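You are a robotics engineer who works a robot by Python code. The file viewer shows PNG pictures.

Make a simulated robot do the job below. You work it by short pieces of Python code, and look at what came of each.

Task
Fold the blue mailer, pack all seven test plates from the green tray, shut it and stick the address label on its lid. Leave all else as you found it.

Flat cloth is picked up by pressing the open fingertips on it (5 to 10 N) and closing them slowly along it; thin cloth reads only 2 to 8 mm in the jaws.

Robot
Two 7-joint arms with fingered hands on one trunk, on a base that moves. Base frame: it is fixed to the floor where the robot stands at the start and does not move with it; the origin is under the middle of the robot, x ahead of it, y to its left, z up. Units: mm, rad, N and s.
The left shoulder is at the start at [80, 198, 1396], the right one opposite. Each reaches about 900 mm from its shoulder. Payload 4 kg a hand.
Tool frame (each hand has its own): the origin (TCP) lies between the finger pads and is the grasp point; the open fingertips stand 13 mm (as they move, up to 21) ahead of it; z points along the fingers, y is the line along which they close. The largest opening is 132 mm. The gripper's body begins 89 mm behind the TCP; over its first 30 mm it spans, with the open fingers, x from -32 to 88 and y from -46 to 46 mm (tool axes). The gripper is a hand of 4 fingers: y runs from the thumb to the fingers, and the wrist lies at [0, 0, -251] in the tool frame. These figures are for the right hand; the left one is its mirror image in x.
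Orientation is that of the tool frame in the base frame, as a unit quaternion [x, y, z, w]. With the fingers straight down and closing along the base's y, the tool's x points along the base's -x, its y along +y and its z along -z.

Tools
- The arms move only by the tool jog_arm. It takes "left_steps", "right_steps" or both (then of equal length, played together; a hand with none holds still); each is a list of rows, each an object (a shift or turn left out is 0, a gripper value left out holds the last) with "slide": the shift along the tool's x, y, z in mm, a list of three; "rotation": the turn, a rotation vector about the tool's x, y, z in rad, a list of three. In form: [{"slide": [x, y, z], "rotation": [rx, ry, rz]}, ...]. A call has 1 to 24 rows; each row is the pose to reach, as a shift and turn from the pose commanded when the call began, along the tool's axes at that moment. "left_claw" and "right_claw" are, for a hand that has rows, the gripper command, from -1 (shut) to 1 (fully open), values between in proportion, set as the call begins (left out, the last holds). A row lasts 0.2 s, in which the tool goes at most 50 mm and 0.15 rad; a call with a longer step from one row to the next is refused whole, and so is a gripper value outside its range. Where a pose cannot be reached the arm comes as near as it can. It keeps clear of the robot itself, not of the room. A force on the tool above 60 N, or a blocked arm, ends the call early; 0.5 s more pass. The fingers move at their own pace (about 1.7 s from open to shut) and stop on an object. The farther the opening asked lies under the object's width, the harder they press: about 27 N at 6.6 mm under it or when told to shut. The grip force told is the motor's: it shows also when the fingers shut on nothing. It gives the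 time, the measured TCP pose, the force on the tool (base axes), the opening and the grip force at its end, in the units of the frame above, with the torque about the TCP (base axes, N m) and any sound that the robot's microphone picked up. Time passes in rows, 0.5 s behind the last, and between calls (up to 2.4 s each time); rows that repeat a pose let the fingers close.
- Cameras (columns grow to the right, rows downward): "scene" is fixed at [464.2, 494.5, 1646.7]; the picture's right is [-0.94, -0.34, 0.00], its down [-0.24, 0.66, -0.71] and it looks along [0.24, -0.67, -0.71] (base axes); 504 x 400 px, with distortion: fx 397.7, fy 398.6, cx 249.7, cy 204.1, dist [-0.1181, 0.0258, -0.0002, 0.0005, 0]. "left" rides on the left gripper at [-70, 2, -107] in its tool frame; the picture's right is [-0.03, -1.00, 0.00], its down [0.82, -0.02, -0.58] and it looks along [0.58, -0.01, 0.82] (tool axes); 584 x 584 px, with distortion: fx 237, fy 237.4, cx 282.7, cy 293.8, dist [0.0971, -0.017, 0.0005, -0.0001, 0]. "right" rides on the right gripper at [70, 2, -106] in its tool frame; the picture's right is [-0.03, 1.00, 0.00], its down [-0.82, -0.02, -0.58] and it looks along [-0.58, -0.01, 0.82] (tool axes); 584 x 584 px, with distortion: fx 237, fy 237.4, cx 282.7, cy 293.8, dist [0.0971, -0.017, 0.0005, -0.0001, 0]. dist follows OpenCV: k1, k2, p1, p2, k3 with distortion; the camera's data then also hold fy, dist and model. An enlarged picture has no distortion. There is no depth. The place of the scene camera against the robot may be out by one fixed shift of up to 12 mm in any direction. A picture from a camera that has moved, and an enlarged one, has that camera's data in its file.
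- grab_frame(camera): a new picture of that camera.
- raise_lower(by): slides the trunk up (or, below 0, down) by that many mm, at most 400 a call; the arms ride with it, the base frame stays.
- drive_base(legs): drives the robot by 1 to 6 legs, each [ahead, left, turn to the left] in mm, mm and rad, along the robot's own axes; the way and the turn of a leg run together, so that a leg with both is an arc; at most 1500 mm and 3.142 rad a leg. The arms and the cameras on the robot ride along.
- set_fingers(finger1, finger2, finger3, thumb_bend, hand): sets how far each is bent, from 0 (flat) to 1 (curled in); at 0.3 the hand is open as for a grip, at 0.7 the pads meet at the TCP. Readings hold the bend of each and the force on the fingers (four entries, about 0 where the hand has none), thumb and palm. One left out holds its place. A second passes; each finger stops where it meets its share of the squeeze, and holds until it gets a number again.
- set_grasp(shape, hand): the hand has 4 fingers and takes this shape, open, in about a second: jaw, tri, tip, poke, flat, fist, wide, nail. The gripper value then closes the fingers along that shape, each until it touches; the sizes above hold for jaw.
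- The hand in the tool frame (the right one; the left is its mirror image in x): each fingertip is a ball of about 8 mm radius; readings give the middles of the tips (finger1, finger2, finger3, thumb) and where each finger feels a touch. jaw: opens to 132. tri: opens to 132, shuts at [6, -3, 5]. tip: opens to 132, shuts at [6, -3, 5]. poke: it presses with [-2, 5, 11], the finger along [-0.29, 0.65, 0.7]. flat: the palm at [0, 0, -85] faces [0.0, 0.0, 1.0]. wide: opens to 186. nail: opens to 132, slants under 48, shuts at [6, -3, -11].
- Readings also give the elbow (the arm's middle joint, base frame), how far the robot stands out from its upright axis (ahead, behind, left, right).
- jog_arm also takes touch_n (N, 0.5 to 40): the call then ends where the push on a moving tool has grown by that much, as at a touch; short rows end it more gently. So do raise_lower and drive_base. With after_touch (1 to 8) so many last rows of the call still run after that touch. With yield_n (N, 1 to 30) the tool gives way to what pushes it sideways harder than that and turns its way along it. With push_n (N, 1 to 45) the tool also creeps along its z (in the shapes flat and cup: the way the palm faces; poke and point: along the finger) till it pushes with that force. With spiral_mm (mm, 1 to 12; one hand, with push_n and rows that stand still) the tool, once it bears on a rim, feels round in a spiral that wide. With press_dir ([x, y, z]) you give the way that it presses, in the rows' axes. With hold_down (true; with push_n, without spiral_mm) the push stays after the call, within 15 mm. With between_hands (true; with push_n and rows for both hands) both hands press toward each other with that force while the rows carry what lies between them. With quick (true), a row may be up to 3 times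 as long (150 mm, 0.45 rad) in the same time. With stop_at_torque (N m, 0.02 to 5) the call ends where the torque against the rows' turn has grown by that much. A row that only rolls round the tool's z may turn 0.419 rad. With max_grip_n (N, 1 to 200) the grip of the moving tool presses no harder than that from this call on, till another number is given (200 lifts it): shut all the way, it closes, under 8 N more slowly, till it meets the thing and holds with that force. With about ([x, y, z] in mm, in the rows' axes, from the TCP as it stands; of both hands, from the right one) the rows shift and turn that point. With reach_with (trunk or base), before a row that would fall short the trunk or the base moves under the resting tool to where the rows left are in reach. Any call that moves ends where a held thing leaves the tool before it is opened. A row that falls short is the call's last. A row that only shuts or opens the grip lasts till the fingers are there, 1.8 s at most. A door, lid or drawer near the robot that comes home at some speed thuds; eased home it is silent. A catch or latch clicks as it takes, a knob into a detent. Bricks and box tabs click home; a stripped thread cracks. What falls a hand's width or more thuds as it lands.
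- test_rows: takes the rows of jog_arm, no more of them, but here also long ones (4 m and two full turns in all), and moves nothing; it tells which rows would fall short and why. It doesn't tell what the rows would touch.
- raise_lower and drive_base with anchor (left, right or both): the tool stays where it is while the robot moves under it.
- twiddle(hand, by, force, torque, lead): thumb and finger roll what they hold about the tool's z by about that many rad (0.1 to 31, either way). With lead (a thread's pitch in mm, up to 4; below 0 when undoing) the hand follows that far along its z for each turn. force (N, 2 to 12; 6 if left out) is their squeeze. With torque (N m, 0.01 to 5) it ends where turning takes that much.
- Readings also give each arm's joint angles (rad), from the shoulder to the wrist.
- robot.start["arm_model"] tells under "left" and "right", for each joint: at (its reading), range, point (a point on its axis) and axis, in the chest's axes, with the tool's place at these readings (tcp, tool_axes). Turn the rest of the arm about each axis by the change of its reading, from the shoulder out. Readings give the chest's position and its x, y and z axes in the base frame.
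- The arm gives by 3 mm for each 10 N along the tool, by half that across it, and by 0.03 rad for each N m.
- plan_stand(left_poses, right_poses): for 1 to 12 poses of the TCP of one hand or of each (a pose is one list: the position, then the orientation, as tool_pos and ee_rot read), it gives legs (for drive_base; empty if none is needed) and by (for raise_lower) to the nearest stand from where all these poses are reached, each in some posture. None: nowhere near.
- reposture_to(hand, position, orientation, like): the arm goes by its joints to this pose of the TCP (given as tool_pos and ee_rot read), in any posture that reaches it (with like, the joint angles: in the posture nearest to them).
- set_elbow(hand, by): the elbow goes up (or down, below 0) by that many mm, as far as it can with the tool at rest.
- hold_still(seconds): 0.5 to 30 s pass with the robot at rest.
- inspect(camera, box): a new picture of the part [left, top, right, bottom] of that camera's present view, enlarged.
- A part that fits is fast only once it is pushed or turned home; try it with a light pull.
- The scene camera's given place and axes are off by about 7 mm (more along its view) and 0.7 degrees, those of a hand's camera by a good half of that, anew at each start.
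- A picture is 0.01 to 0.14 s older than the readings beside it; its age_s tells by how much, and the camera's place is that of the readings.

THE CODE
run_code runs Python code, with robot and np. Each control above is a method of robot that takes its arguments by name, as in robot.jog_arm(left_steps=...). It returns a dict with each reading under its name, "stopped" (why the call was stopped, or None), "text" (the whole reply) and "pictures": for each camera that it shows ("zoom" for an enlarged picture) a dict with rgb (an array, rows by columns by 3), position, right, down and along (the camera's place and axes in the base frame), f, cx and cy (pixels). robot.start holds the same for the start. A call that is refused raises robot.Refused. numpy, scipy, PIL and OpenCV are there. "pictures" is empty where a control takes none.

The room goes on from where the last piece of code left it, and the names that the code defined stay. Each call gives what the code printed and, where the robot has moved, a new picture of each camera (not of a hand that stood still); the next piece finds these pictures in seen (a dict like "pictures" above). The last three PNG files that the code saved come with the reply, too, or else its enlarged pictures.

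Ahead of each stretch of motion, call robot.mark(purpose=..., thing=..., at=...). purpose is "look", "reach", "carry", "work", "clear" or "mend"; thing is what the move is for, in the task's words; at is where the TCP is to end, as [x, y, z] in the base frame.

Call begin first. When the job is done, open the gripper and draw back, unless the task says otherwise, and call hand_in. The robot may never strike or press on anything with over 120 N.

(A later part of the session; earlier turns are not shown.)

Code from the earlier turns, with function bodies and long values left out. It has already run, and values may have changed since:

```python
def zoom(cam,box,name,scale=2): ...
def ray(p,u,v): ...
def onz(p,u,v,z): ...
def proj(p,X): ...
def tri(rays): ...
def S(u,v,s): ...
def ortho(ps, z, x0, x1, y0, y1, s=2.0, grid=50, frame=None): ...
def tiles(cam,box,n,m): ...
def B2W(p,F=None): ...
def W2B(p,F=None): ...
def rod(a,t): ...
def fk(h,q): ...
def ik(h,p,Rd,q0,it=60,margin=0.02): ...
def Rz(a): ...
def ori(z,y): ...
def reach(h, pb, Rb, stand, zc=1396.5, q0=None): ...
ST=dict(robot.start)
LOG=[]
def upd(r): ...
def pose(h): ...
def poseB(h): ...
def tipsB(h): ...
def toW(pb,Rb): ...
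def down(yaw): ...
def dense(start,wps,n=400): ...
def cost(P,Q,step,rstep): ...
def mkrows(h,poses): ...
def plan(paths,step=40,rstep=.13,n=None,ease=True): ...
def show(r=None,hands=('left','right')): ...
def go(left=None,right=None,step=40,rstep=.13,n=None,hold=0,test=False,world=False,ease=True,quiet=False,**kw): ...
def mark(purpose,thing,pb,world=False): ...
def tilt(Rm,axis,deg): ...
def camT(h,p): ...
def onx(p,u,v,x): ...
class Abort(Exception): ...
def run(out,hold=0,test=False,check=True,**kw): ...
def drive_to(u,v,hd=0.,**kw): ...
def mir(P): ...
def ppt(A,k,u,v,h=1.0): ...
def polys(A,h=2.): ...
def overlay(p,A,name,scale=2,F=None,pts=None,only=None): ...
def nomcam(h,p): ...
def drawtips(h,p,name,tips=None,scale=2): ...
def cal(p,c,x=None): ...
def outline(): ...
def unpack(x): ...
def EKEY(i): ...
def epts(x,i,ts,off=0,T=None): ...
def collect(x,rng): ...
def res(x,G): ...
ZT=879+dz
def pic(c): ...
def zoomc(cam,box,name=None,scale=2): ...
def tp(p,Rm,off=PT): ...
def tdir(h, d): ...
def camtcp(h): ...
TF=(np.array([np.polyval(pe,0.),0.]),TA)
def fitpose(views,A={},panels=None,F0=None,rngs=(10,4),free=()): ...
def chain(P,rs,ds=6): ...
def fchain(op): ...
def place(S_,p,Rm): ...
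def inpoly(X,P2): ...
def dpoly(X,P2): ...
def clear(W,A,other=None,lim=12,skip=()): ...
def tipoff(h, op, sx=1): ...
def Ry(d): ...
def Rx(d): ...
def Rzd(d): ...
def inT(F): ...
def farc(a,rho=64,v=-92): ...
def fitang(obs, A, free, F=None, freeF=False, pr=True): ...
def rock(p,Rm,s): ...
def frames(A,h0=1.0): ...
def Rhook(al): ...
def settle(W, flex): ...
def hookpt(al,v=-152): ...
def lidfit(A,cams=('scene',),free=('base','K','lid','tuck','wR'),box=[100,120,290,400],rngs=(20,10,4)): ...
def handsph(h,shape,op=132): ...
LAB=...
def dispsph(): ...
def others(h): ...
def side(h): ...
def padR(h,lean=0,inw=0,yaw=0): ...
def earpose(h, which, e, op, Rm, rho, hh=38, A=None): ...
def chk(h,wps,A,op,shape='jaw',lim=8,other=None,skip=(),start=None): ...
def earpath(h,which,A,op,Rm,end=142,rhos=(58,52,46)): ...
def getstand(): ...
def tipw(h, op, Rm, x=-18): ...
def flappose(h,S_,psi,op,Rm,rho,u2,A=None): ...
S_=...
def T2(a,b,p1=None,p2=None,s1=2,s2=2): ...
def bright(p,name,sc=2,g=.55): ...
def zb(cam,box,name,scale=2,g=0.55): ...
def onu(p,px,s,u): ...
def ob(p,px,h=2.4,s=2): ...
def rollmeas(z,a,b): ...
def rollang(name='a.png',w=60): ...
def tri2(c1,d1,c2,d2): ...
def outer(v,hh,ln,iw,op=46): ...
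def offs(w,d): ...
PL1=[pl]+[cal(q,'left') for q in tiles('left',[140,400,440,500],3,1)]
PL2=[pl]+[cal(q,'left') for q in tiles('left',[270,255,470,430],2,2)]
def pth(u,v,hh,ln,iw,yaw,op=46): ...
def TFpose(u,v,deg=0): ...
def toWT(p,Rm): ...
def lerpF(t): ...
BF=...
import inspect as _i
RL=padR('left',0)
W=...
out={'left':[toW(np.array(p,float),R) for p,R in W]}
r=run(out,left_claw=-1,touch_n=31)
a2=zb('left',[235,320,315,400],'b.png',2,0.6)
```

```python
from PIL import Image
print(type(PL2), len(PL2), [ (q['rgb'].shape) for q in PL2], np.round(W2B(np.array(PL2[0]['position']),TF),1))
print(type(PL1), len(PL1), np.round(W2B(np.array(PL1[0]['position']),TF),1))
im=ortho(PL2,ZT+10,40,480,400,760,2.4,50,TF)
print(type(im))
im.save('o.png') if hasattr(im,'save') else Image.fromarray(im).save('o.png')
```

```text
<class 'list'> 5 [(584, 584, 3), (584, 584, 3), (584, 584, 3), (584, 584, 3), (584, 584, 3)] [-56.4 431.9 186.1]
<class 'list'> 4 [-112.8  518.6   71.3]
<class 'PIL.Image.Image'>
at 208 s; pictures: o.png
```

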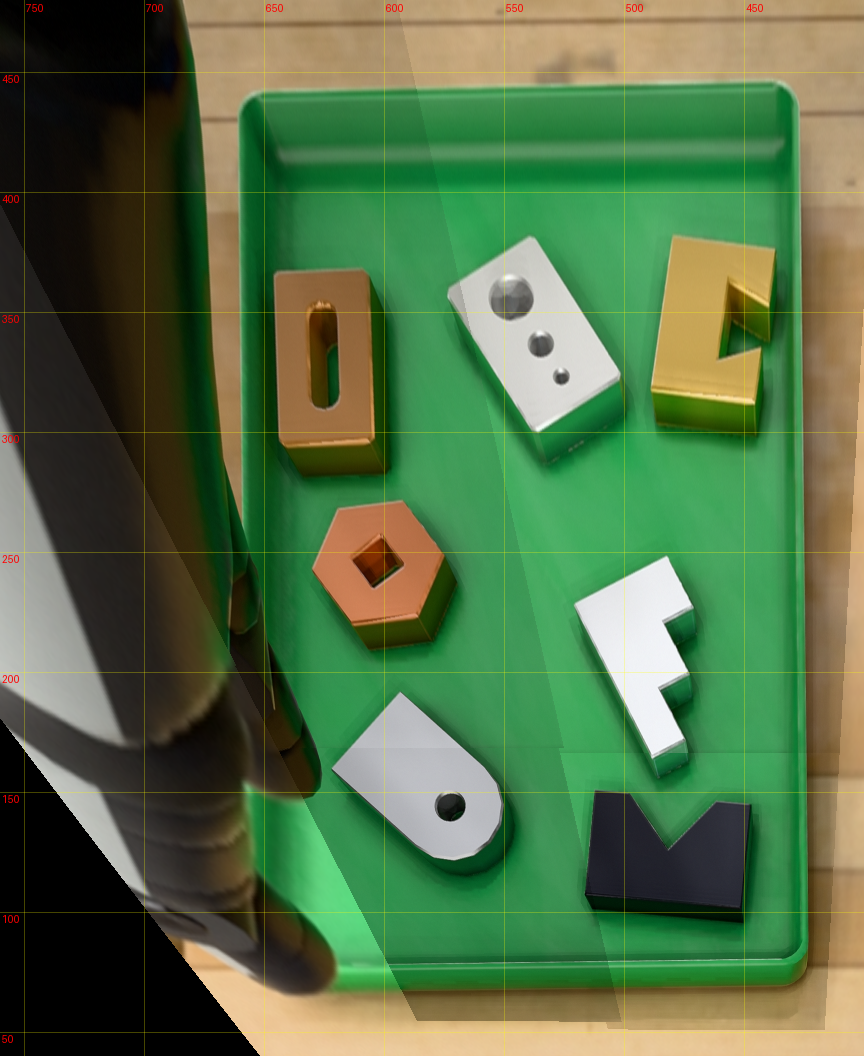

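```python
PL3=[cal(t,'left') for t in tiles('left',[420,100,584,440],1,2)]
print(len(PL3))
SC3=[cal(t,'scene') for t in tiles('scene',[0,290,130,400],1,1)]
def sbs(ims,name):
    w=sum(i.width for i in ims); h=max(i.height for i in ims)
    o=Image.new('RGB',(w,h)); x=0
    for i in ims: o.paste(i,(x,0)); x+=i.width
    o.save(name)
z=ZT+12
sbs([ortho(PL3,z,60,440,410,680,2.4,50,TF),ortho(SC3,z,60,440,410,680,2.4,50,TF)],'o.png')
sbs([ortho(PL2,z,60,440,410,680,2.4,50,TF),ortho(PL1,z,60,440,410,680,2.4,50,TF)],'o2.png')
```

```text
2
at 208 s; pictures: o.png, o2.png
```

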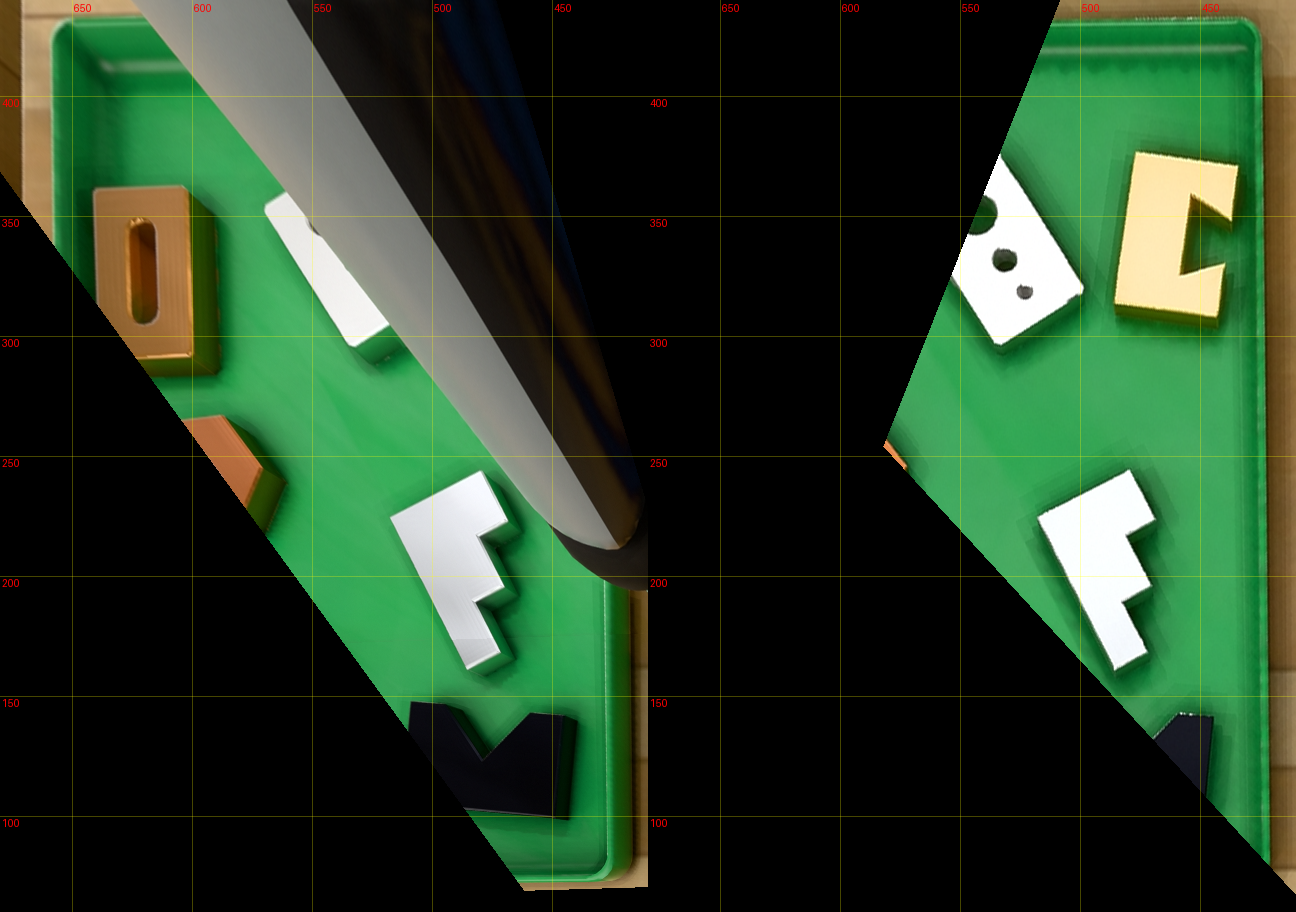

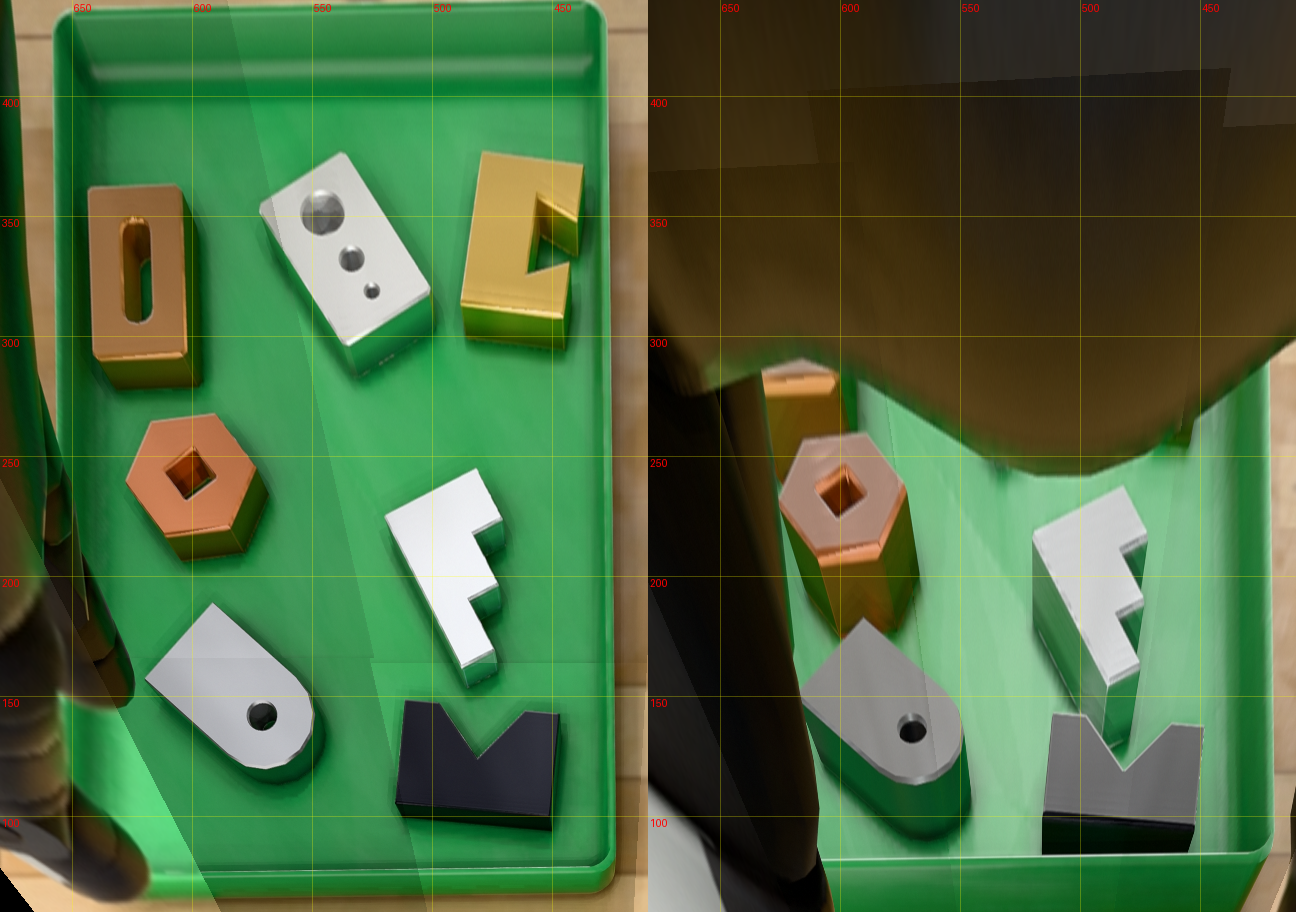

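```python
print(len(LOG), type(LOG[0]))
seen_=set()
for e in LOG:
    r=e if isinstance(e,dict) else e[-1]
    for h in ('left','right'):
        sh=r.get(h+'_shape'); op=r.get(h+'_opening')
        if sh is None: continue
        k=(h,sh,round(op/4))
        if k in seen_: continue
        seen_.add(k)
        if sh!='wide': print(h,sh,op,r.get(h+'_fingertips'),r.get(h+'_bend'))
print(fchain(50))
print(fchain(75))
```

```text
101 <class 'dict'>
left jaw 131.8 [[-18.2, 73.8, 5.4], [17.6, 73.8, 5.1], [17.9, -74.1, 5.2], [-18.8, -73.4, 5.4]] [0.3, 0.3, 0.3, 0.3]
right poke 0.0 [[17.9, 10.4, -31.5], [-17.8, 9.0, -30.7], [-17.6, -9.4, -31.1], [0.7, 2.3, 5.6]] [0.81, 0.81, 0.81, 0.32]
left jaw 84.0 [[-18.0, 49.7, 5.1], [18.7, 49.6, 5.3], [17.7, -50.0, 4.6], [-17.4, -51.0, 6.4]] [0.44, 0.44, 0.44, 0.46]
left jaw 86.0 [[-18.0, 50.2, 5.1], [18.4, 52.6, 5.2], [18.1, -51.7, 5.3], [-17.4, -51.0, 6.4]] [0.45, 0.43, 0.43, 0.44]
right fingers 5.4 [[18.0, 17.0, 4.1], [-17.7, 11.5, 1.7], [-18.1, 0.5, -3.2], [18.1, -2.9, 2.4]] [0.65, 0.69, 0.76, 0.71]
right fingers 9.9 [[17.5, 14.3, 3.0], [-18.1, 12.3, 0.1], [-17.6, -0.4, -5.7], [17.6, -10.5, 1.9]] [0.67, 0.69, 0.76, 0.66]
right fingers 11.8 [[18.0, 10.6, 5.0], [-18.1, 10.1, 4.2], [-17.6, 0.6, -6.5], [19.4, -16.2, 5.5]] [0.68, 0.69, 0.76, 0.65]
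[(40, -95), (np.float64(53.30952380952381), np.float64(-48.523809523809526)), (np.float64(47.42857142857143), np.float64(-13.976190476190476)), (np.float64(33.0), np.float64(5.178571428571429))]
[(40, -95), (np.float64(58.964285714285715), np.float64(-50.785714285714285)), (np.float64(58.14285714285714), np.float64(-15.464285714285715)), (np.float64(45.5), np.float64(5.267857142857142))]
at 208 s; pictures: none, as the robot has not moved
```

```python
import dis
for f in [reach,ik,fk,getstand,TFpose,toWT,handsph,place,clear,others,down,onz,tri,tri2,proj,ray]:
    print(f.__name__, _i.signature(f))
print(getstand(), ST['robot x, y, heading'], ST['chest position'], ST['trunk travel left (down, up)'], ST['stands out'])
print(TF, BF, TFpose(-290,180,0))
p,R=pose('left')
print(reach('left',p,R,getstand(),ST['chest position'][2],np.array(ST['left_joint angles'])))
print(np.round(padR('left',0),2), np.round(padR('left',0,0,30),2), np.round(padR('right',0),2))
for h in ('left','right'):
    print([j['range'] for j in robot.start['arm_model'][h]['joints']] if 'joints' in robot.start['arm_model'][h] else robot.start['arm_model'][h].keys())
print(np.round([W2B(x,TF) for x in LAB],1))
```

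```text
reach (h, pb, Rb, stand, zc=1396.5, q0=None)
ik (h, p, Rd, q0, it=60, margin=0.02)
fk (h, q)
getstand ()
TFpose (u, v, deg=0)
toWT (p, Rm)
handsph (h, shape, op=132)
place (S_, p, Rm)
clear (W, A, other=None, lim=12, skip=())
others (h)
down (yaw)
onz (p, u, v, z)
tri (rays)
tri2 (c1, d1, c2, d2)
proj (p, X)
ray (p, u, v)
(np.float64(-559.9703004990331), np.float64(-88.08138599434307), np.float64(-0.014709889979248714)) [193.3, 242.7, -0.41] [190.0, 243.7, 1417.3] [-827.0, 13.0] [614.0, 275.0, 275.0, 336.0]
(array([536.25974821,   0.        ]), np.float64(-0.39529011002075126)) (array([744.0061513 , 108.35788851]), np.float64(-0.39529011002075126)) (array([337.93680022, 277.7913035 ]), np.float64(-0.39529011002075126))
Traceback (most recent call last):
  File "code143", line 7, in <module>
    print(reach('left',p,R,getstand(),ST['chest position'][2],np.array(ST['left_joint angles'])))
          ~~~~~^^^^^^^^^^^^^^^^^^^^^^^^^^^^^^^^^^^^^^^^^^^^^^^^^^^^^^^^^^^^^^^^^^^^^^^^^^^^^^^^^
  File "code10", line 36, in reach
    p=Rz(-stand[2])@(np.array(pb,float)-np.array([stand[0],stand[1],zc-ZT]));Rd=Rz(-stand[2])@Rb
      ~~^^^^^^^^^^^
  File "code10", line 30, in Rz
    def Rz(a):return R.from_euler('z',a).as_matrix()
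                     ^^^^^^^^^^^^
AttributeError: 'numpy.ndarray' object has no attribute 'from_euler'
at 208 s; pictures: none, as the robot has not moved
```

```python
from scipy.spatial.transform import Rotation as R
pb,Rb=poseB('left')
print(reach('left',pb,Rb,getstand(),ST['chest position'][2],np.array(ST['left_joint angles'])))
print(ST['left_joint angles'])
print(np.round(padR('left',0),2), np.round(padR('left',0,0,30),2), np.round(padR('right',0),2))
am=robot.start['arm_model']['left']
print(am.keys() if isinstance(am,dict) else type(am))
print(np.round([W2B(np.array(x),TF) for x in LAB],1))
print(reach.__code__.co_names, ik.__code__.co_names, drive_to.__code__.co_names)
```

```text
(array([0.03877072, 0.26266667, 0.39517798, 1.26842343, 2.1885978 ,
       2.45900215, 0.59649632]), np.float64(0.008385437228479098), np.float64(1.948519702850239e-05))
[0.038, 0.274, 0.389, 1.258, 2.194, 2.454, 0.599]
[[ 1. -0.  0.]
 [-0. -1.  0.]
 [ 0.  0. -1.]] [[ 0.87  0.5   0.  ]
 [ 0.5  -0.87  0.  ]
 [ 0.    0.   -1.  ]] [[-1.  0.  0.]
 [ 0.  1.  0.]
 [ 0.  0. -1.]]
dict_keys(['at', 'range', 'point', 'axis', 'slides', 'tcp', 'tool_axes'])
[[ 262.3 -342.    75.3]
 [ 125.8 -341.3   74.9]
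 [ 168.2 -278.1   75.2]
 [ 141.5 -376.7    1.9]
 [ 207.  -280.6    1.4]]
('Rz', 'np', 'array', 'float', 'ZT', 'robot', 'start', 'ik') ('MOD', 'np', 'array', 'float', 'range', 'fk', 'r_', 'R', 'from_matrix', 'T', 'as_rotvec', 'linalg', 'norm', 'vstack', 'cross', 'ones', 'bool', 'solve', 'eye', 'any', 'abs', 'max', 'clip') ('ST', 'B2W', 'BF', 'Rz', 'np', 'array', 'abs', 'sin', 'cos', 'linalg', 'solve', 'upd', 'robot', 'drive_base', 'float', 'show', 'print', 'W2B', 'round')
at 208 s; pictures: none, as the robot has not moved
```

```python
print(am['range'])
def opx(x,y): # ortho px at z=12 in PL2 -> TF at z=11
    u=440-y/2.4; v=680-x/2.4
    k=(186.1-11)/(186.1-12)
    return np.array([-56.4+(u+56.4)*k, 431.9+(v-431.9)*k])
OUT={'dark':[(405,701),(440,704),(478,757),(526,711),(559,714),(552,819),(396,803)],
'step':[(386,517),(477,469),(502,517),(472,533),(498,584),(468,599),(493,650),(461,667)],
'brass':[(483,152),(583,164),(566,318),(461,306)],
'holes':[(260,207),(343,152),(431,290),(346,345)],
'slot':[(88,187),(182,184),(187,354),(93,357)],
'hex':[(152,421),(216,414),(255,468),(229,528),(165,535),(126,480)],
'dee':[(145,679),(212,603),(296,678),(313,715),(298,755),(262,769),(229,755)]}
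OUT={k:np.array([opx(*q) for q in v]) for k,v in OUT.items()}
for k,v in OUT.items(): print(k,np.round(v,1).tolist())
S_=handsph('left','jaw',75); print(np.round(np.array(S_)[:14],1), len(S_))
G0={'holes':((337,538),32),'dee':((154,584),48),'brass':((343,463),82),'step':((212,490),27),'dark':((124,481),84),'hex':((242,601),96),'slot':((329,623),91)}
def T2B(p): return W2B(B2W(np.array(p,float),TF),BF)
for st in [(-440,0),(-420,0),(-440,60),(-420,120)]:
  for zc in (1391,1330):
    s=(st[0],st[1],0.0); o=[]
    for k,(c_,y_) in G0.items():
        q,e1,e2=reach('left',T2B([c_[0],c_[1],16]),padR('left',0,0,y_),s,zc,np.array(ST['left_joint angles'])); o.append((k,round(e1,1),round(q[3],2)))
    for v_ in (-38,38):
      for y_ in (0,90):
        q,e1,e2=reach('left',np.array([0,v_,16.]),padR('left',0,0,y_),s,zc,np.array(ST['left_joint angles'])); o.append((v_,round(e1,1),round(q[3],2)))
    print(st,zc,[(a_,float(b_),float(c_)) for a_,b_,c_ in o])
```

```text
[[-1.8675, 1.8675], [-1.15192, 2.16421], [-0.45379, 1.65806], [0.03491, 2.56563], [-2.86234, 2.86234], [-2.86234, 2.86234], [-3.00197, 3.00197]]
dark [[149.1, 511.7], [147.8, 497.0], [125.6, 481.1], [144.9, 461.0], [143.6, 447.2], [99.6, 450.1], [106.3, 515.5]]
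step [[226.2, 519.7], [246.3, 481.5], [226.2, 471.1], [219.5, 483.6], [198.1, 472.7], [191.8, 485.3], [170.5, 474.8], [163.3, 488.2]]
brass [[379.2, 479.0], [374.1, 437.1], [309.6, 444.2], [314.6, 488.2]]
holes [[356.1, 572.5], [379.2, 537.7], [321.3, 500.8], [298.3, 536.4]]
slot [[364.5, 644.5], [365.7, 605.2], [294.5, 603.1], [293.2, 642.5]]
hex [[266.4, 617.7], [269.4, 590.9], [246.7, 574.6], [221.6, 585.5], [218.7, 612.3], [241.7, 628.6]]
dee [[158.3, 620.7], [190.2, 592.6], [158.7, 557.4], [143.2, 550.3], [126.5, 556.5], [120.6, 571.6], [126.5, 585.5]]
Traceback (most recent call last):
  File "code145", line 15, in <module>
    S_=handsph('left','jaw',75); print(np.round(np.array(S_)[:14],1), len(S_))
                                                ~~~~~~~~~~~~^^^^^
IndexError: too many indices for array: array is 0-dimensional, but 1 were indexed
at 208 s; pictures: none, as the robot has not moved
```

```python
S_=handsph('left','jaw',75); print({k:np.array(v).shape for k,v in S_.items()})
for k,v in S_.items():
    v=np.array(v); print(k, np.round(v.min(0),1), np.round(v.max(0),1))
G0={'holes':((337,538),32),'dee':((154,584),48),'brass':((343,463),82),'step':((212,490),27),'dark':((124,481),84),'hex':((242,601),96),'slot':((329,623),91)}
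def T2B(p): return W2B(B2W(np.array(p,float),TF),BF)
for st in [(-440,0),(-420,0),(-440,60),(-420,120)]:
  for zc in (1391,1330):
    s=(st[0],st[1],0.0); o=[]
    for k,(c_,y_) in G0.items():
        q,e1,e2=reach('left',T2B([c_[0],c_[1],16]),padR('left',0,0,y_),s,zc,np.array(ST['left_joint angles'])); o.append((k,round(e1,1),round(q[3],2)))
    for v_ in (-38,38):
      for y_ in (0,90):
        q,e1,e2=reach('left',np.array([0,v_,16.]),padR('left',0,0,y_),s,zc,np.array(ST['left_joint angles'])); o.append((v_,round(e1,1),round(q[3],2)))
    print(st,zc,[(a_,float(b_),float(c_)) for a_,b_,c_ in o])
```

```text
{'f1': (17, 4), 'f2': (17, 4), 'f3': (17, 4), 'th': (17, 4), 'palm': (29, 4), 'cam': (2, 4), 'box': (3, 4)}
f1 [-18.  40. -95.   8.] [-18.   59.    5.3  12. ]
f2 [ 18.  40. -95.   8.] [18.  59.   5.3 12. ]
f3 [ 18. -59. -95.   8.] [ 18.  -40.    5.3  12. ]
th [-18. -59. -95.   8.] [-18.  -40.    5.3  12. ]
palm [ -20.  -32. -251.   15.] [  20.   32. -103.   50.]
cam [ -76.    2. -122.   14.] [ -55.    2. -112.   19.]
box [  42.    0. -140.   14.] [  42.    0. -110.   14.]
(-440, 0) 1391 [('holes', 0.0, 0.79), ('dee', 0.1, 1.46), ('brass', 0.0, 0.9), ('step', 0.0, 1.39), ('dark', 0.0, 1.75), ('hex', 0.0, 1.2), ('slot', 0.0, 0.56), (-38, 0.0, 1.45), (-38, 0.1, 1.56), (38, 0.2, 1.55), (38, 0.0, 1.67)]
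(-440, 0) 1330 [('holes', 0.1, 0.9), ('dee', 0.2, 1.43), ('brass', 0.0, 1.02), ('step', 0.0, 1.38), ('dark', 0.0, 1.56), ('hex', 0.0, 1.27), ('slot', 0.1, 0.8), (-38, 0.0, 1.44), (-38, 0.1, 1.53), (38, 0.2, 1.5), (38, 0.0, 1.51)]
(-420, 0) 1391 [('holes', 0.0, 0.92), ('dee', 0.0, 1.52), ('brass', 0.1, 1.02), ('step', 0.0, 1.45), ('dark', 0.0, 1.81), ('hex', 0.0, 1.28), ('slot', 0.0, 0.78), (-38, 0.0, 1.51), (-38, 0.1, 1.62), (38, 0.0, 1.61), (38, 0.0, 1.74)]
(-420, 0) 1330 [('holes', 0.0, 1.0), ('dee', 0.0, 1.47), ('brass', 0.0, 1.12), ('step', 0.0, 1.42), ('dark', 0.1, 1.6), ('hex', 0.0, 1.33), ('slot', 0.0, 0.93), (-38, 0.0, 1.49), (-38, 0.1, 1.52), (38, 0.0, 1.53), (38, 0.0, 1.53)]
(-440, 60) 1391 [('holes', 0.0, 0.89), ('dee', 0.1, 1.55), ('brass', 0.0, 0.94), ('step', 0.0, 1.44), ('dark', 0.1, 1.8), ('hex', 0.0, 1.31), ('slot', 0.0, 0.82), (-38, 0.2, 1.34), (-38, 0.0, 1.43), (38, 0.0, 1.47), (38, 0.0, 1.58)]
(-440, 60) 1330 [('holes', 0.0, 0.98), ('dee', 0.1, 1.5), ('brass', 0.0, 1.05), ('step', 0.2, 1.41), ('dark', 0.2, 1.57), ('hex', 0.0, 1.36), ('slot', 0.0, 0.96), (-38, 0.1, 1.37), (-38, 0.0, 1.52), (38, 0.0, 1.46), (38, 0.1, 1.51)]
(-420, 120) 1391 [('holes', 0.0, 1.05), ('dee', 0.0, 1.68), ('brass', 0.0, 1.06), ('step', 0.0, 1.52), ('dark', 0.0, 1.89), ('hex', 0.0, 1.45), ('slot', 0.2, 1.06), (-38, 0.0, 1.24), (-38, 0.0, 0.58), (38, 0.1, 1.43), (38, 0.0, 1.53)]
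(-420, 120) 1330 [('holes', 0.0, 1.11), ('dee', 0.0, 1.56), ('brass', 0.1, 1.16), ('step', 0.0, 1.48), ('dark', 0.0, 1.65), ('hex', 0.0, 1.47), ('slot', 0.0, 1.15), (-38, 0.0, 1.31), (-38, 0.0, 1.44), (38, 0.1, 1.44), (38, 0.0, 1.55)]
at 208 s; pictures: none, as the robot has not moved
```

```python
from scipy.spatial.transform import Slerp
def smooth(start,wps,rad=40,vmax=46,wmax=0.14,v0=14,v1=7,acc=16):
    """start,wps: world (p,Rm). rounded corners; returns list of world poses (one per row)"""
    P=[np.array(start[0],float)]+[np.array(w[0],float) for w in wps]
    Q=R.from_matrix(np.array([start[1]]+[w[1] for w in wps]))
    n=len(P); sl=Slerp(np.arange(n),Q)
    rads=rad if hasattr(rad,'__len__') else [rad]*(n-2)
    L=[max(np.linalg.norm(P[i+1]-P[i]),1e-6) for i in range(n-1)]
    pts=[];ts=[]
    def lin(t):
        i=min(int(t),n-2); return P[i]+(P[i+1]-P[i])*(t-i)
    cur=0.0
    for i in range(1,n-1):
        fa=min(rads[i-1]/L[i-1],0.5 if i>1 else 0.9); fb=min(rads[i-1]/L[i],0.5 if i<n-2 else 0.9)
        for t in np.linspace(cur,i-fa,30,endpoint=False): pts.append(lin(t)); ts.append(t)
        A_,B_=lin(i-fa),lin(i+fb)
        for s in np.linspace(0,1,30,endpoint=False):
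            pts.append((1-s)**2*A_+2*s*(1-s)*P[i]+s*s*B_); ts.append((1-s)**2*(i-fa)+2*s*(1-s)*i+s*s*(i+fb))
        cur=i+fb
    for t in np.linspace(cur,n-1,31): pts.append(lin(t)); ts.append(t)
    pts=np.array(pts); ts=np.clip(np.array(ts),0,n-1); Rs=sl(ts)
    dl=np.linalg.norm(np.diff(pts,axis=0),axis=1); dr=(Rs[:-1].inv()*Rs[1:]).magnitude()
    ds=np.maximum(dl,dr*vmax/wmax)+1e-9; S0=np.r_[0,np.cumsum(ds)]; T=S0[-1]
    g=np.linspace(0,T,2001); gm=(g[1:]+g[:-1])/2
    vv=np.minimum(vmax,np.minimum(np.sqrt((v0*0.5)**2+2*acc*gm),np.sqrt((v1*0.5)**2+2*(acc*0.6)*(T-gm))))
    tt=np.r_[0,np.cumsum(np.diff(g)/vv)]; N=int(np.ceil(tt[-1]))
    ss=np.interp(np.linspace(0,tt[-1],N+1)[1:],tt,g)
    out=[]
    for s in ss:
        p_=np.array([np.interp(s,S0,pts[:,k]) for k in range(3)]); t=float(np.interp(s,S0,ts))
        out.append((p_,sl(min(t,n-1)).as_matrix()))
    return out
def PT(u,v,h,yaw,hand='left',lean=0): return toWT(np.array([u,v,h],float),padR(hand,lean,0,yaw))
def claw(op): return float(np.clip(2*op/186-1,-1,1))
def lstT(out): 
    print(len(out),[tuple(np.round(W2B(p_,TF)).astype(int).tolist()) for p_,_ in out])
w0=pose('left'); print(np.round(W2B(w0[0],TF),1))
print(offs(w0,np.array([0,0,14.]))[0]-w0[0])
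bx=ST['robot x, y, heading']; print(W2B(np.array([bx[0],bx[1],ZT]),TF), getstand())
```

```text
[149.5 300.1  86.1]
Traceback (most recent call last):
  File "code147", line 38, in <module>
    print(offs(w0,np.array([0,0,14.]))[0]-w0[0])
          ~~~~^^^^^^^^^^^^^^^^^^^^^^^^
  File "code117", line 1, in offs
    def offs(w,d): return [(np.array(p,float)+d,Rm) for p,Rm in w]
                                                        ^^^^
ValueError: too many values to unpack (expected 2)
at 208 s; pictures: none, as the robot has not moved
```

```python
st=getstand(); tgt=(-420,0,0.0)
rel=np.array([337-150-tgt[0],538-180-tgt[1],0.]); pre=Rz(st[2])@rel+np.array([st[0],st[1],0]); pre[2]=105
print(pre)
w0=pose('left')
wps=[toW(np.array([0,120.5,125.]),padR('left',0)), toW(np.array([5,215,125.]),padR('left',0,0,18)), toW(pre,padR('left',0,0,32+np.degrees(st[2])))]
out=[w0,w0]+smooth(w0,wps,rad=[22,50],v0=10,v1=20)
lstT(out)
out=offs(out,np.array([0,0,14.]))
mark('clear','blue mailer: left double wall',pre)
r=run({'left':out},left_claw=claw(56))
show(r,('left',))
if r['stopped'] is None and abs(r['left_force'][2])<3:
    mark('reach','test plate (three holes)',[187,358,105])
    drive_to(*tgt)
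    print(np.round(W2B(pose('left')[0],TF),1), np.round(W2B(pose('right')[0],TF),1), getstand())
```

```text
[ 52.22997979 260.95130132 105.        ]
10 [(150, 300, 86), (150, 300, 86), (150, 300, 97), (150, 307, 120), (152, 333, 125), (156, 370, 124), (166, 398, 120), (181, 420, 114), (194, 433, 108), (202, 441, 105)]
stopped: None | t 211.0
  > left joints allow a turn about the tool's z of: [4.189, -1.92]
left B [ 53.2 261.  103.9] z [-0.02 -0.   -1.  ] y [ 0.52 -0.86 -0.01] F [ 0.1 -0.3 -0.1] open 56.3 ff [0.1, 0.0, 0.0, 0.0, 0.0, 0.0] q [0.29 0.66 0.17 0.99 2.28 2.32 0.98]
stopped: None | t 213.2
left B [188.6 358.1 102.7] z [-0.02 -0.   -1.  ] y [ 0.53 -0.85 -0.01] F [-1.1 -0.8  1.1] open 56.3 ff [0.1, 0.1, 0.1, 0.1, 0.0, 0.1] q [0.29 0.65 0.17 1.   2.28 2.32 0.98]
right B [  -8.6 -273.1  211.2] z [ 0.46 -0.   -0.89] y [-0.02  1.   -0.01] F [-1.1 -0.4  0.1] open 19.0 ff [0.1, 0.0, 0.0, 0.0, 0.0, 0.0] q [ 0.35 -0.63  0.89  2.07  2.41  2.38  0.39]
base B [-419.3    0.6] -0.003
[338.6 538.1 102.7] [141.4 -93.1 211.2] (np.float64(-419.2837823595614), np.float64(0.6349801045461163), np.float64(-0.0027098899792487585))
at 213 s; pictures: scene, right, left
```

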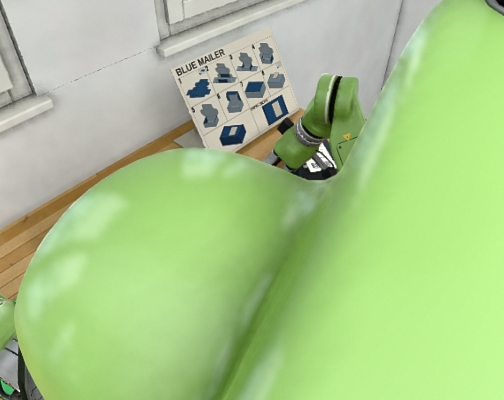

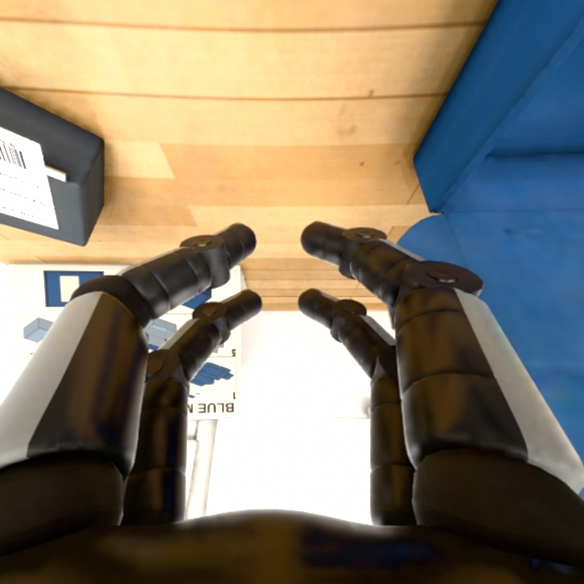

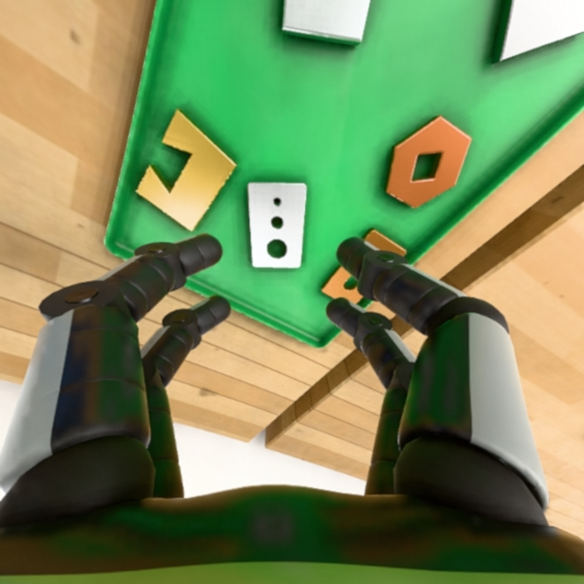

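```python
from PIL import ImageDraw
def ov(ps,z,u0,u1,v0,v1,s,name,polys=None,pts=None,frame=None):
    im=ortho(ps,z,u0,u1,v0,v1,s,50,frame if frame is not None else TF); d=ImageDraw.Draw(im)
    f=lambda q:((v1-q[1])*s,(u1-q[0])*s)
    for k,P_ in (polys or {}).items(): d.line([f(q) for q in P_]+[f(P_[0])],fill=(255,0,0),width=1)
    for q,r_ in (pts or []):
        x,y=f(q); d.ellipse([x-r_*s,y-r_*s,x+r_*s,y+r_*s],outline=(0,0,255))
    im.save(name); return im
PL4=[pic('left')]+[cal(t,'left') for t in tiles('left',[100,0,500,330],2,2)]
ov(PL4[1:],ZT+11,180,440,410,680,4,'o.png',OUT)
```

```text
at 213 s; pictures: o.png
```

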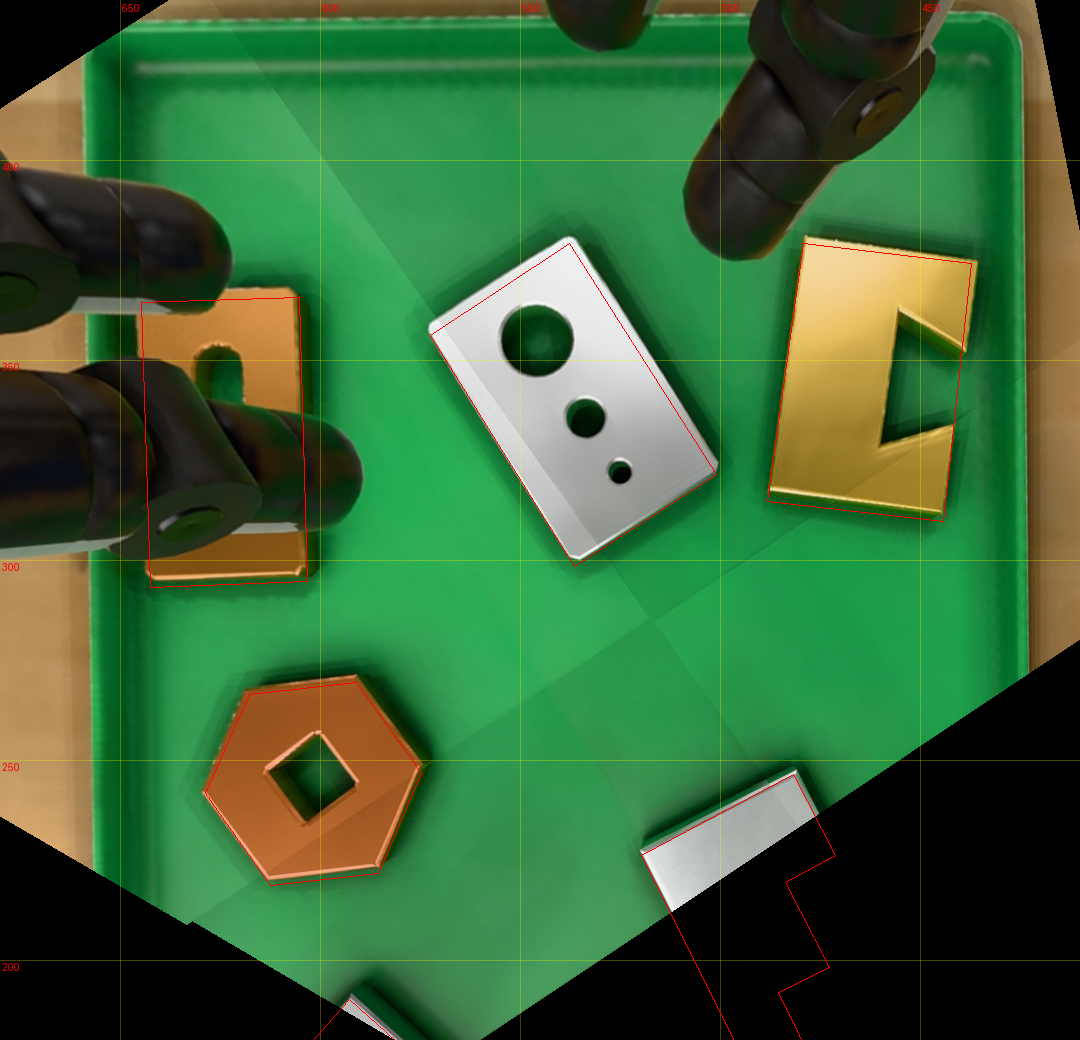

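```python
for k in OUT: OUT[k]=OUT[k]+np.array([1.5 if OUT[k][:,0].mean()>230 else 0.8,0])
g=(340.0,536.4,32.3)
mark('reach','test plate (three holes)',T2B([g[0],g[1],16]))
out=smooth(pose('left'),[PT(g[0],g[1],50,g[2]),PT(g[0],g[1],22,g[2])],rad=20,v1=10)
lstT(out)
r=run({'left':out},left_claw=claw(52)); show(r,('left',))
print(np.round(W2B(pose('left')[0],TF),1))
r=run({'left':[PT(g[0],g[1],h,g[2]) for h in (19,17,15.5,14,12.5)]},touch_n=3); show(r,('left',))
print(np.round(W2B(pose('left')[0],TF),1), ST['left_fingertips'], ST.get('left_touch'))
a=zb('left',[170,170,400,400],'a.png',2,0.7)
```

```text
5 [(339, 538, 91), (340, 537, 67), (340, 536, 45), (340, 536, 30), (340, 536, 22)]
stopped: None | t 214.7
  > left joints allow a turn about the tool's z of: [4.189, -1.745]
left B [189.  354.4  22.6] z [-0.  0. -1.] y [ 0.54 -0.84 -0.  ] F [0.2 0.3 0.4] open 51.8 ff [0.1, 0.1, 0.1, 0.0, 0.1, 0.1] q [ 0.29  0.7  -0.    0.89  2.51  1.94  1.22]
[339.  534.4  22.6]
stopped: stopped in row 3 (left hand): the force on the tool changed by as much as was asked; the commanded pose now lies on the row's line, as far along as the tool got | t 215.9
  > left joints allow a turn about the tool's z of: [4.189, -1.745]
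  > stopped in row 3 (left hand): the force on the tool changed by as much as was asked; the commanded pose now lies on the row's line, as far along as the tool got
left B [190.1 357.4  20. ] z [-0.  0. -1.] y [ 0.54 -0.84 -0.  ] F [ 0.6 -0.5 -0.1] open 52.2 ff [0.0, 0.2, 0.1, 0.0, 0.0, 0.0] q [ 0.29  0.72 -0.01  0.87  2.52  1.92  1.23]
[340.1 537.4  20. ] [[-18.2, 34.1, 5.3], [18.1, 32.6, 4.8], [18.1, -34.0, 5.5], [-19.0, -34.4, 5.0]] [[-17.9, 6.1, 5.7], [18.7, 6.7, 6.8], [17.2, -3.1, 4.9], [-18.7, -4.3, 4.8]]
at 216 s; pictures: scene, left, a.png
```

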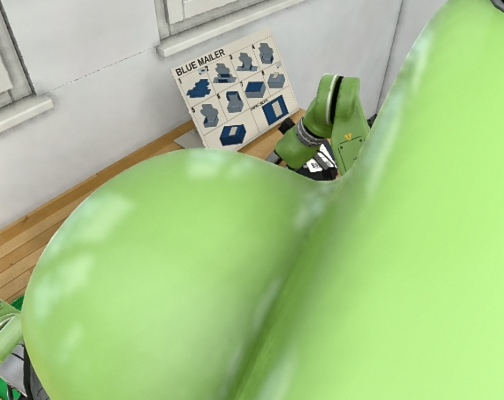

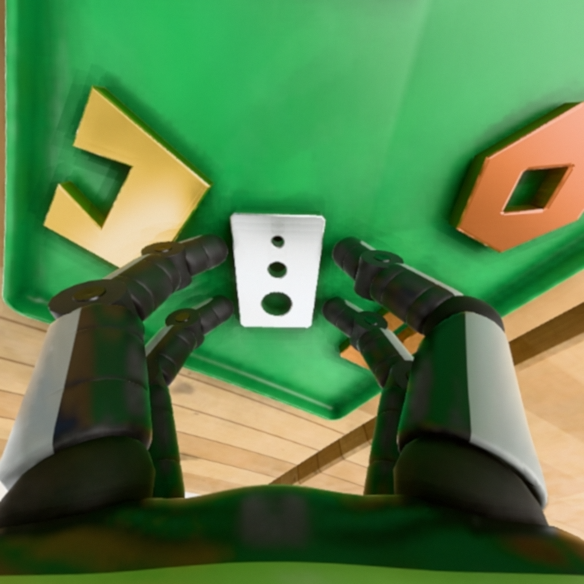

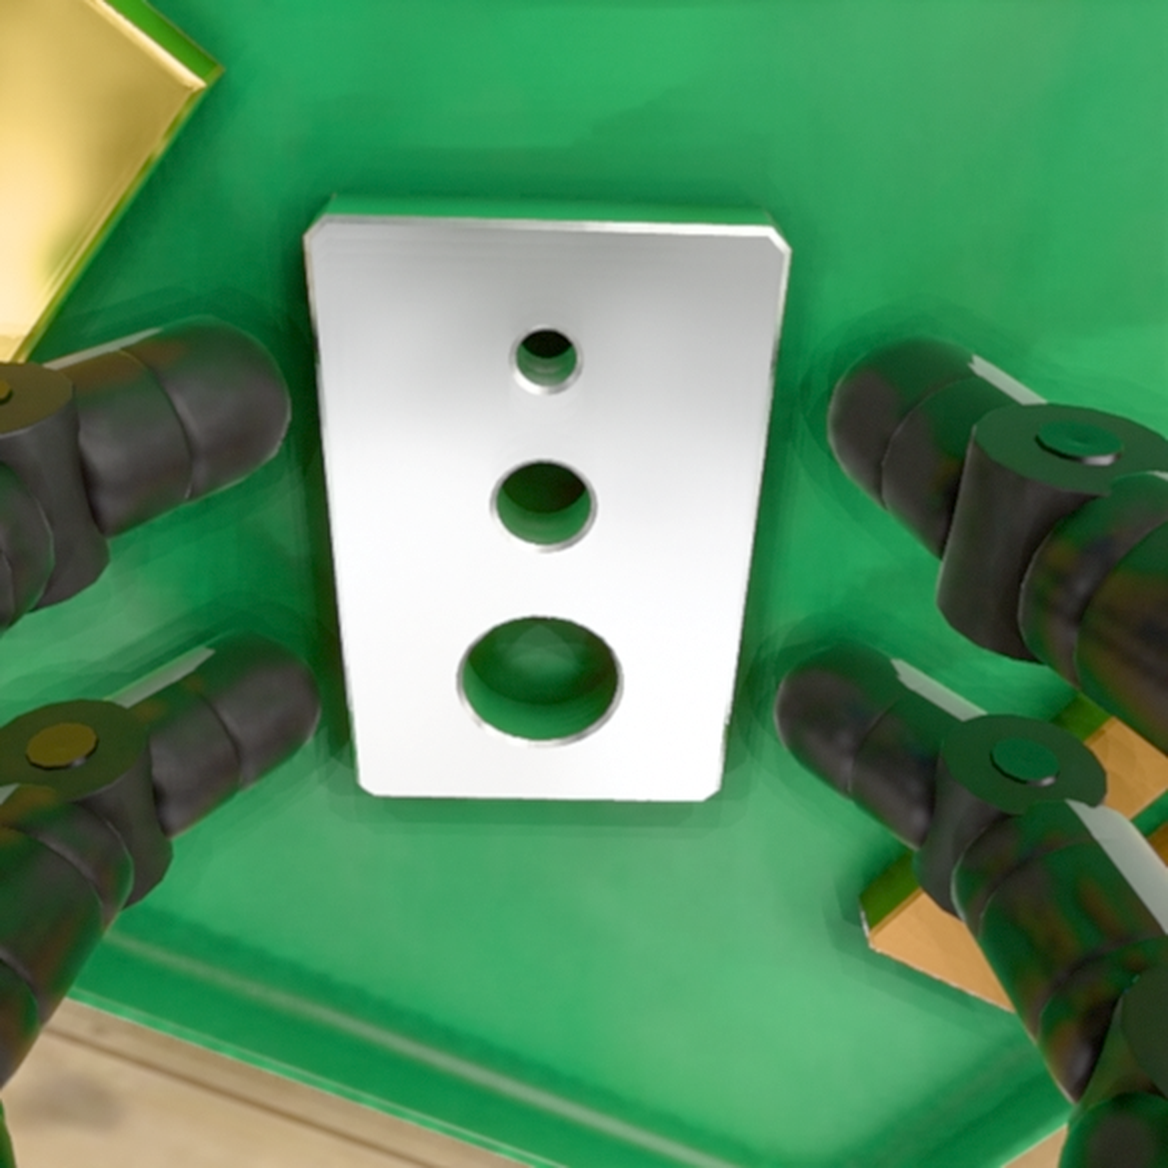

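```python
c4=np.array(PL4[0]['position'])
def rT(ps,u,v,z): # ray from camera through TF point
    X=B2W(np.array([u,v,z]),TF); c_=np.array(ps['position']); d=X-c_; return c_,d/np.linalg.norm(d)
def rP(ps,px,s=2):
    X=onz(ps,*S(px[0],px[1],s),ZT); c_=np.array(ps['position']); d=X-c_; return c_,d/np.linalg.norm(d)
def mid(r1,r2):
    (c1,d1),(c2,d2)=r1,r2
    t=np.linalg.lstsq(np.c_[d1,-d2],c2-c1,rcond=None)[0]; A_=c1+t[0]*d1; B_=c2+t[1]*d2
    return W2B((A_+B_)/2,TF), np.linalg.norm(A_-B_)
# hole centres
for (x,y),(x2,y2),px in [((620,471),(372,291),(546,360)),((586,417),(351.5,258.5),(544,505)),((537,340),(322.5,212.5),(540,680))]:
    r4=rT(PL4[0],440-y/4,680-x/4,11); r2=rT(PL2[0],440-y2/2.4,680-x2/2.4,12); rn=rP(a,px)
    print([ (np.round(m[0],1).tolist(),round(m[1],1)) for m in (mid(r4,r2),mid(rn,r2),mid(rn,r4))])
print(LOG[-1]['text'][:900])
```

```text
[([322.3, 525.5, 10.4], np.float64(0.8)), ([321.7, 525.8, 10.6], np.float64(0.1)), ([322.2, 525.5, 10.0], np.float64(1.0))]
[([335.8, 534.0, 10.4], np.float64(0.9)), ([334.9, 534.2, 10.9], np.float64(0.0)), ([335.9, 534.2, 9.2], np.float64(1.1))]
[([355.2, 546.3, 10.4], np.float64(0.8)), ([353.9, 546.2, 10.9], np.float64(0.1)), ([355.5, 546.6, 8.9], np.float64(0.9))]
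time: 215.9
left_tool_pos: [1057.1, 365.0, 899.9]
left_ee_rot: [0.996, 0.085, 0.0, -0.001]
left_force: [0.4, -0.7, -0.1]
left_moment: [0.0, 0.01, 0.02]
left_opening: 52.2
left_gripper_force: 0.1
left_shape: wide
left_bend: [0.54, 0.54, 0.54, 0.54]
left_finger forces: [0.0, 0.2, 0.1, 0.0, 0.0, 0.0]
left_fingertips: [[-18.2, 34.1, 5.3], [18.1, 32.6, 4.8], [18.1, -34.0, 5.5], [-19.0, -34.4, 5.0]]
left_joint angles: [0.291, 0.717, -0.012, 0.869, 2.52, 1.915, 1.229]
left_elbow: [751.1, 397.3, 1186.2]
right_tool_pos: [629.4, -141.0, 1090.3]
right_ee_rot: [0.183, 0.954, -0.05, 0.233]
right_force: [0.1, -0.4, -0.2]
right_moment: [-0.01, -0.04, 0.02]
right_opening: 19.0
right_gripper_force: 0.1
right_shape: wide
right_bend: [0.64, 0.64, 0.64, 0.64]
right_finger forces: [0.0, 0.0, 0.0, 0.1, 0.0, 0.0]
right_fingertips: [[17.7, 18.1, 6.1], [-18.2, 18.3, 5.0], [-17.7, -17.7, 3.9], [18.3, -18.0, 5.1]]
at 216 s; pictures: none, as the robot has not moved
```

```python
w=PT(g[0],g[1]+0.3,15.3,g[2])
r=run({'left':[w,w,w]}); show(r,('left',))
print(np.round(W2B(pose('left')[0],TF),1), ST['left_fingertips'], r.get('left_touch'), r.get('left_mean force'))
```

```text
stopped: None | t 216.6
  > left joints allow a turn about the tool's z of: [4.189, -1.745]
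left B [191.  356.3  17.9] z [ 0.01  0.   -1.  ] y [ 0.54 -0.84  0.  ] F [-2.5  0.7  7.4] open 52.7 ff [1.5, 2.0, 5.0, 0.0, 0.0, 0.1] q [ 0.29  0.72 -0.02  0.86  2.53  1.9   1.24]
[341.  536.3  17.9] [[-17.9, 33.3, 4.6], [18.1, 32.6, 4.8], [18.2, -35.0, 5.3], [-19.0, -34.4, 5.0]] [[-20.5, 32.8, 13.8], [16.8, 34.3, 14.6], [17.6, -35.2, 13.9], None] [-0.59, 0.75, 8.05]
at 217 s; pictures: scene
```

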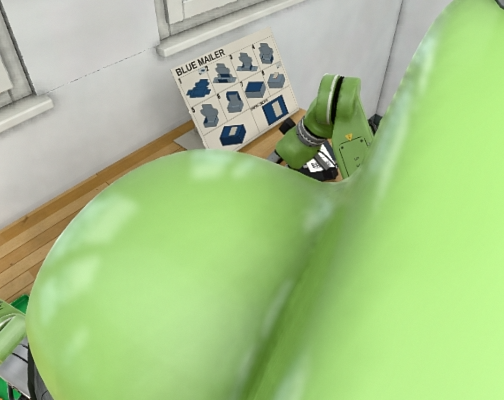

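```python
def raw(hand,rows,**kw):
    r=robot.jog_arm(**{hand+'_steps':[{'slide':[float(x) for x in s]} for s in rows]},**kw); upd(r); return r
r=raw('left',[(0,0,-1)]*3,left_claw=claw(20),max_grip_n=16); show(r,('left',))
print(ST['left_fingertips'], r.get('left_touch'), r.get('left_mean force'), r['left_gripper_force'])
if 36<r['left_opening']<45:
    mark('carry','test plate (three holes)',[0,-38,18])
    r=raw('left',[(0,0,-7),(0,0,-14),(0,0,-14)]); show(r,('left',))
    print(ST['left_fingertips'], r.get('left_touch'), r.get('left_mean force'), r['left_gripper_force'])
a=zb('left',[170,170,400,400],'a.png',2,0.7)
```

```text
stopped: None | t 217.6
  > left joints allow a turn about the tool's z of: [4.189, -1.745]
left B [192.9 356.6  20.3] z [ 0.01 -0.   -1.  ] y [ 0.53 -0.85  0.  ] F [-0.2  0.3  9.2] open 38.9 ff [12.0, 11.7, 11.9, 0.1, 12.8, 0.0] q [ 0.29  0.72 -0.02  0.86  2.53  1.9   1.24]
[[-18.5, 26.0, 3.3], [17.4, 25.8, 5.0], [18.9, -26.6, 4.8], [-19.0, -26.5, 4.1]] [[-17.8, 21.8, 7.9], [17.8, 23.2, 7.7], [17.5, -22.0, 7.7], [-18.6, -22.4, 9.0]] [-0.74, 0.95, 6.61] 12.0
stopped: None | t 218.7
  > left joints allow a turn about the tool's z of: [4.189, -1.745]
left B [191.  357.   29.8] z [ 0. -0. -1.] y [ 0.54 -0.84  0.01] F [ 0.6  0.1 -1.5] open 33.3 ff [10.3, 10.2, 11.8, 0.1, 10.3, 0.1] q [0.29 0.7  0.01 0.9  2.5  1.97 1.2 ]
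[[-18.4, 20.7, 3.7], [18.2, 21.4, 4.0], [17.7, -23.8, 4.4], [-19.4, -22.0, 3.8]] [[-15.6, 19.7, 13.3], [18.4, 20.0, 12.8], [17.5, -24.5, 12.5], [-21.3, -24.3, 11.8]] None 16.0
at 219 s; pictures: scene, left, a.png
```

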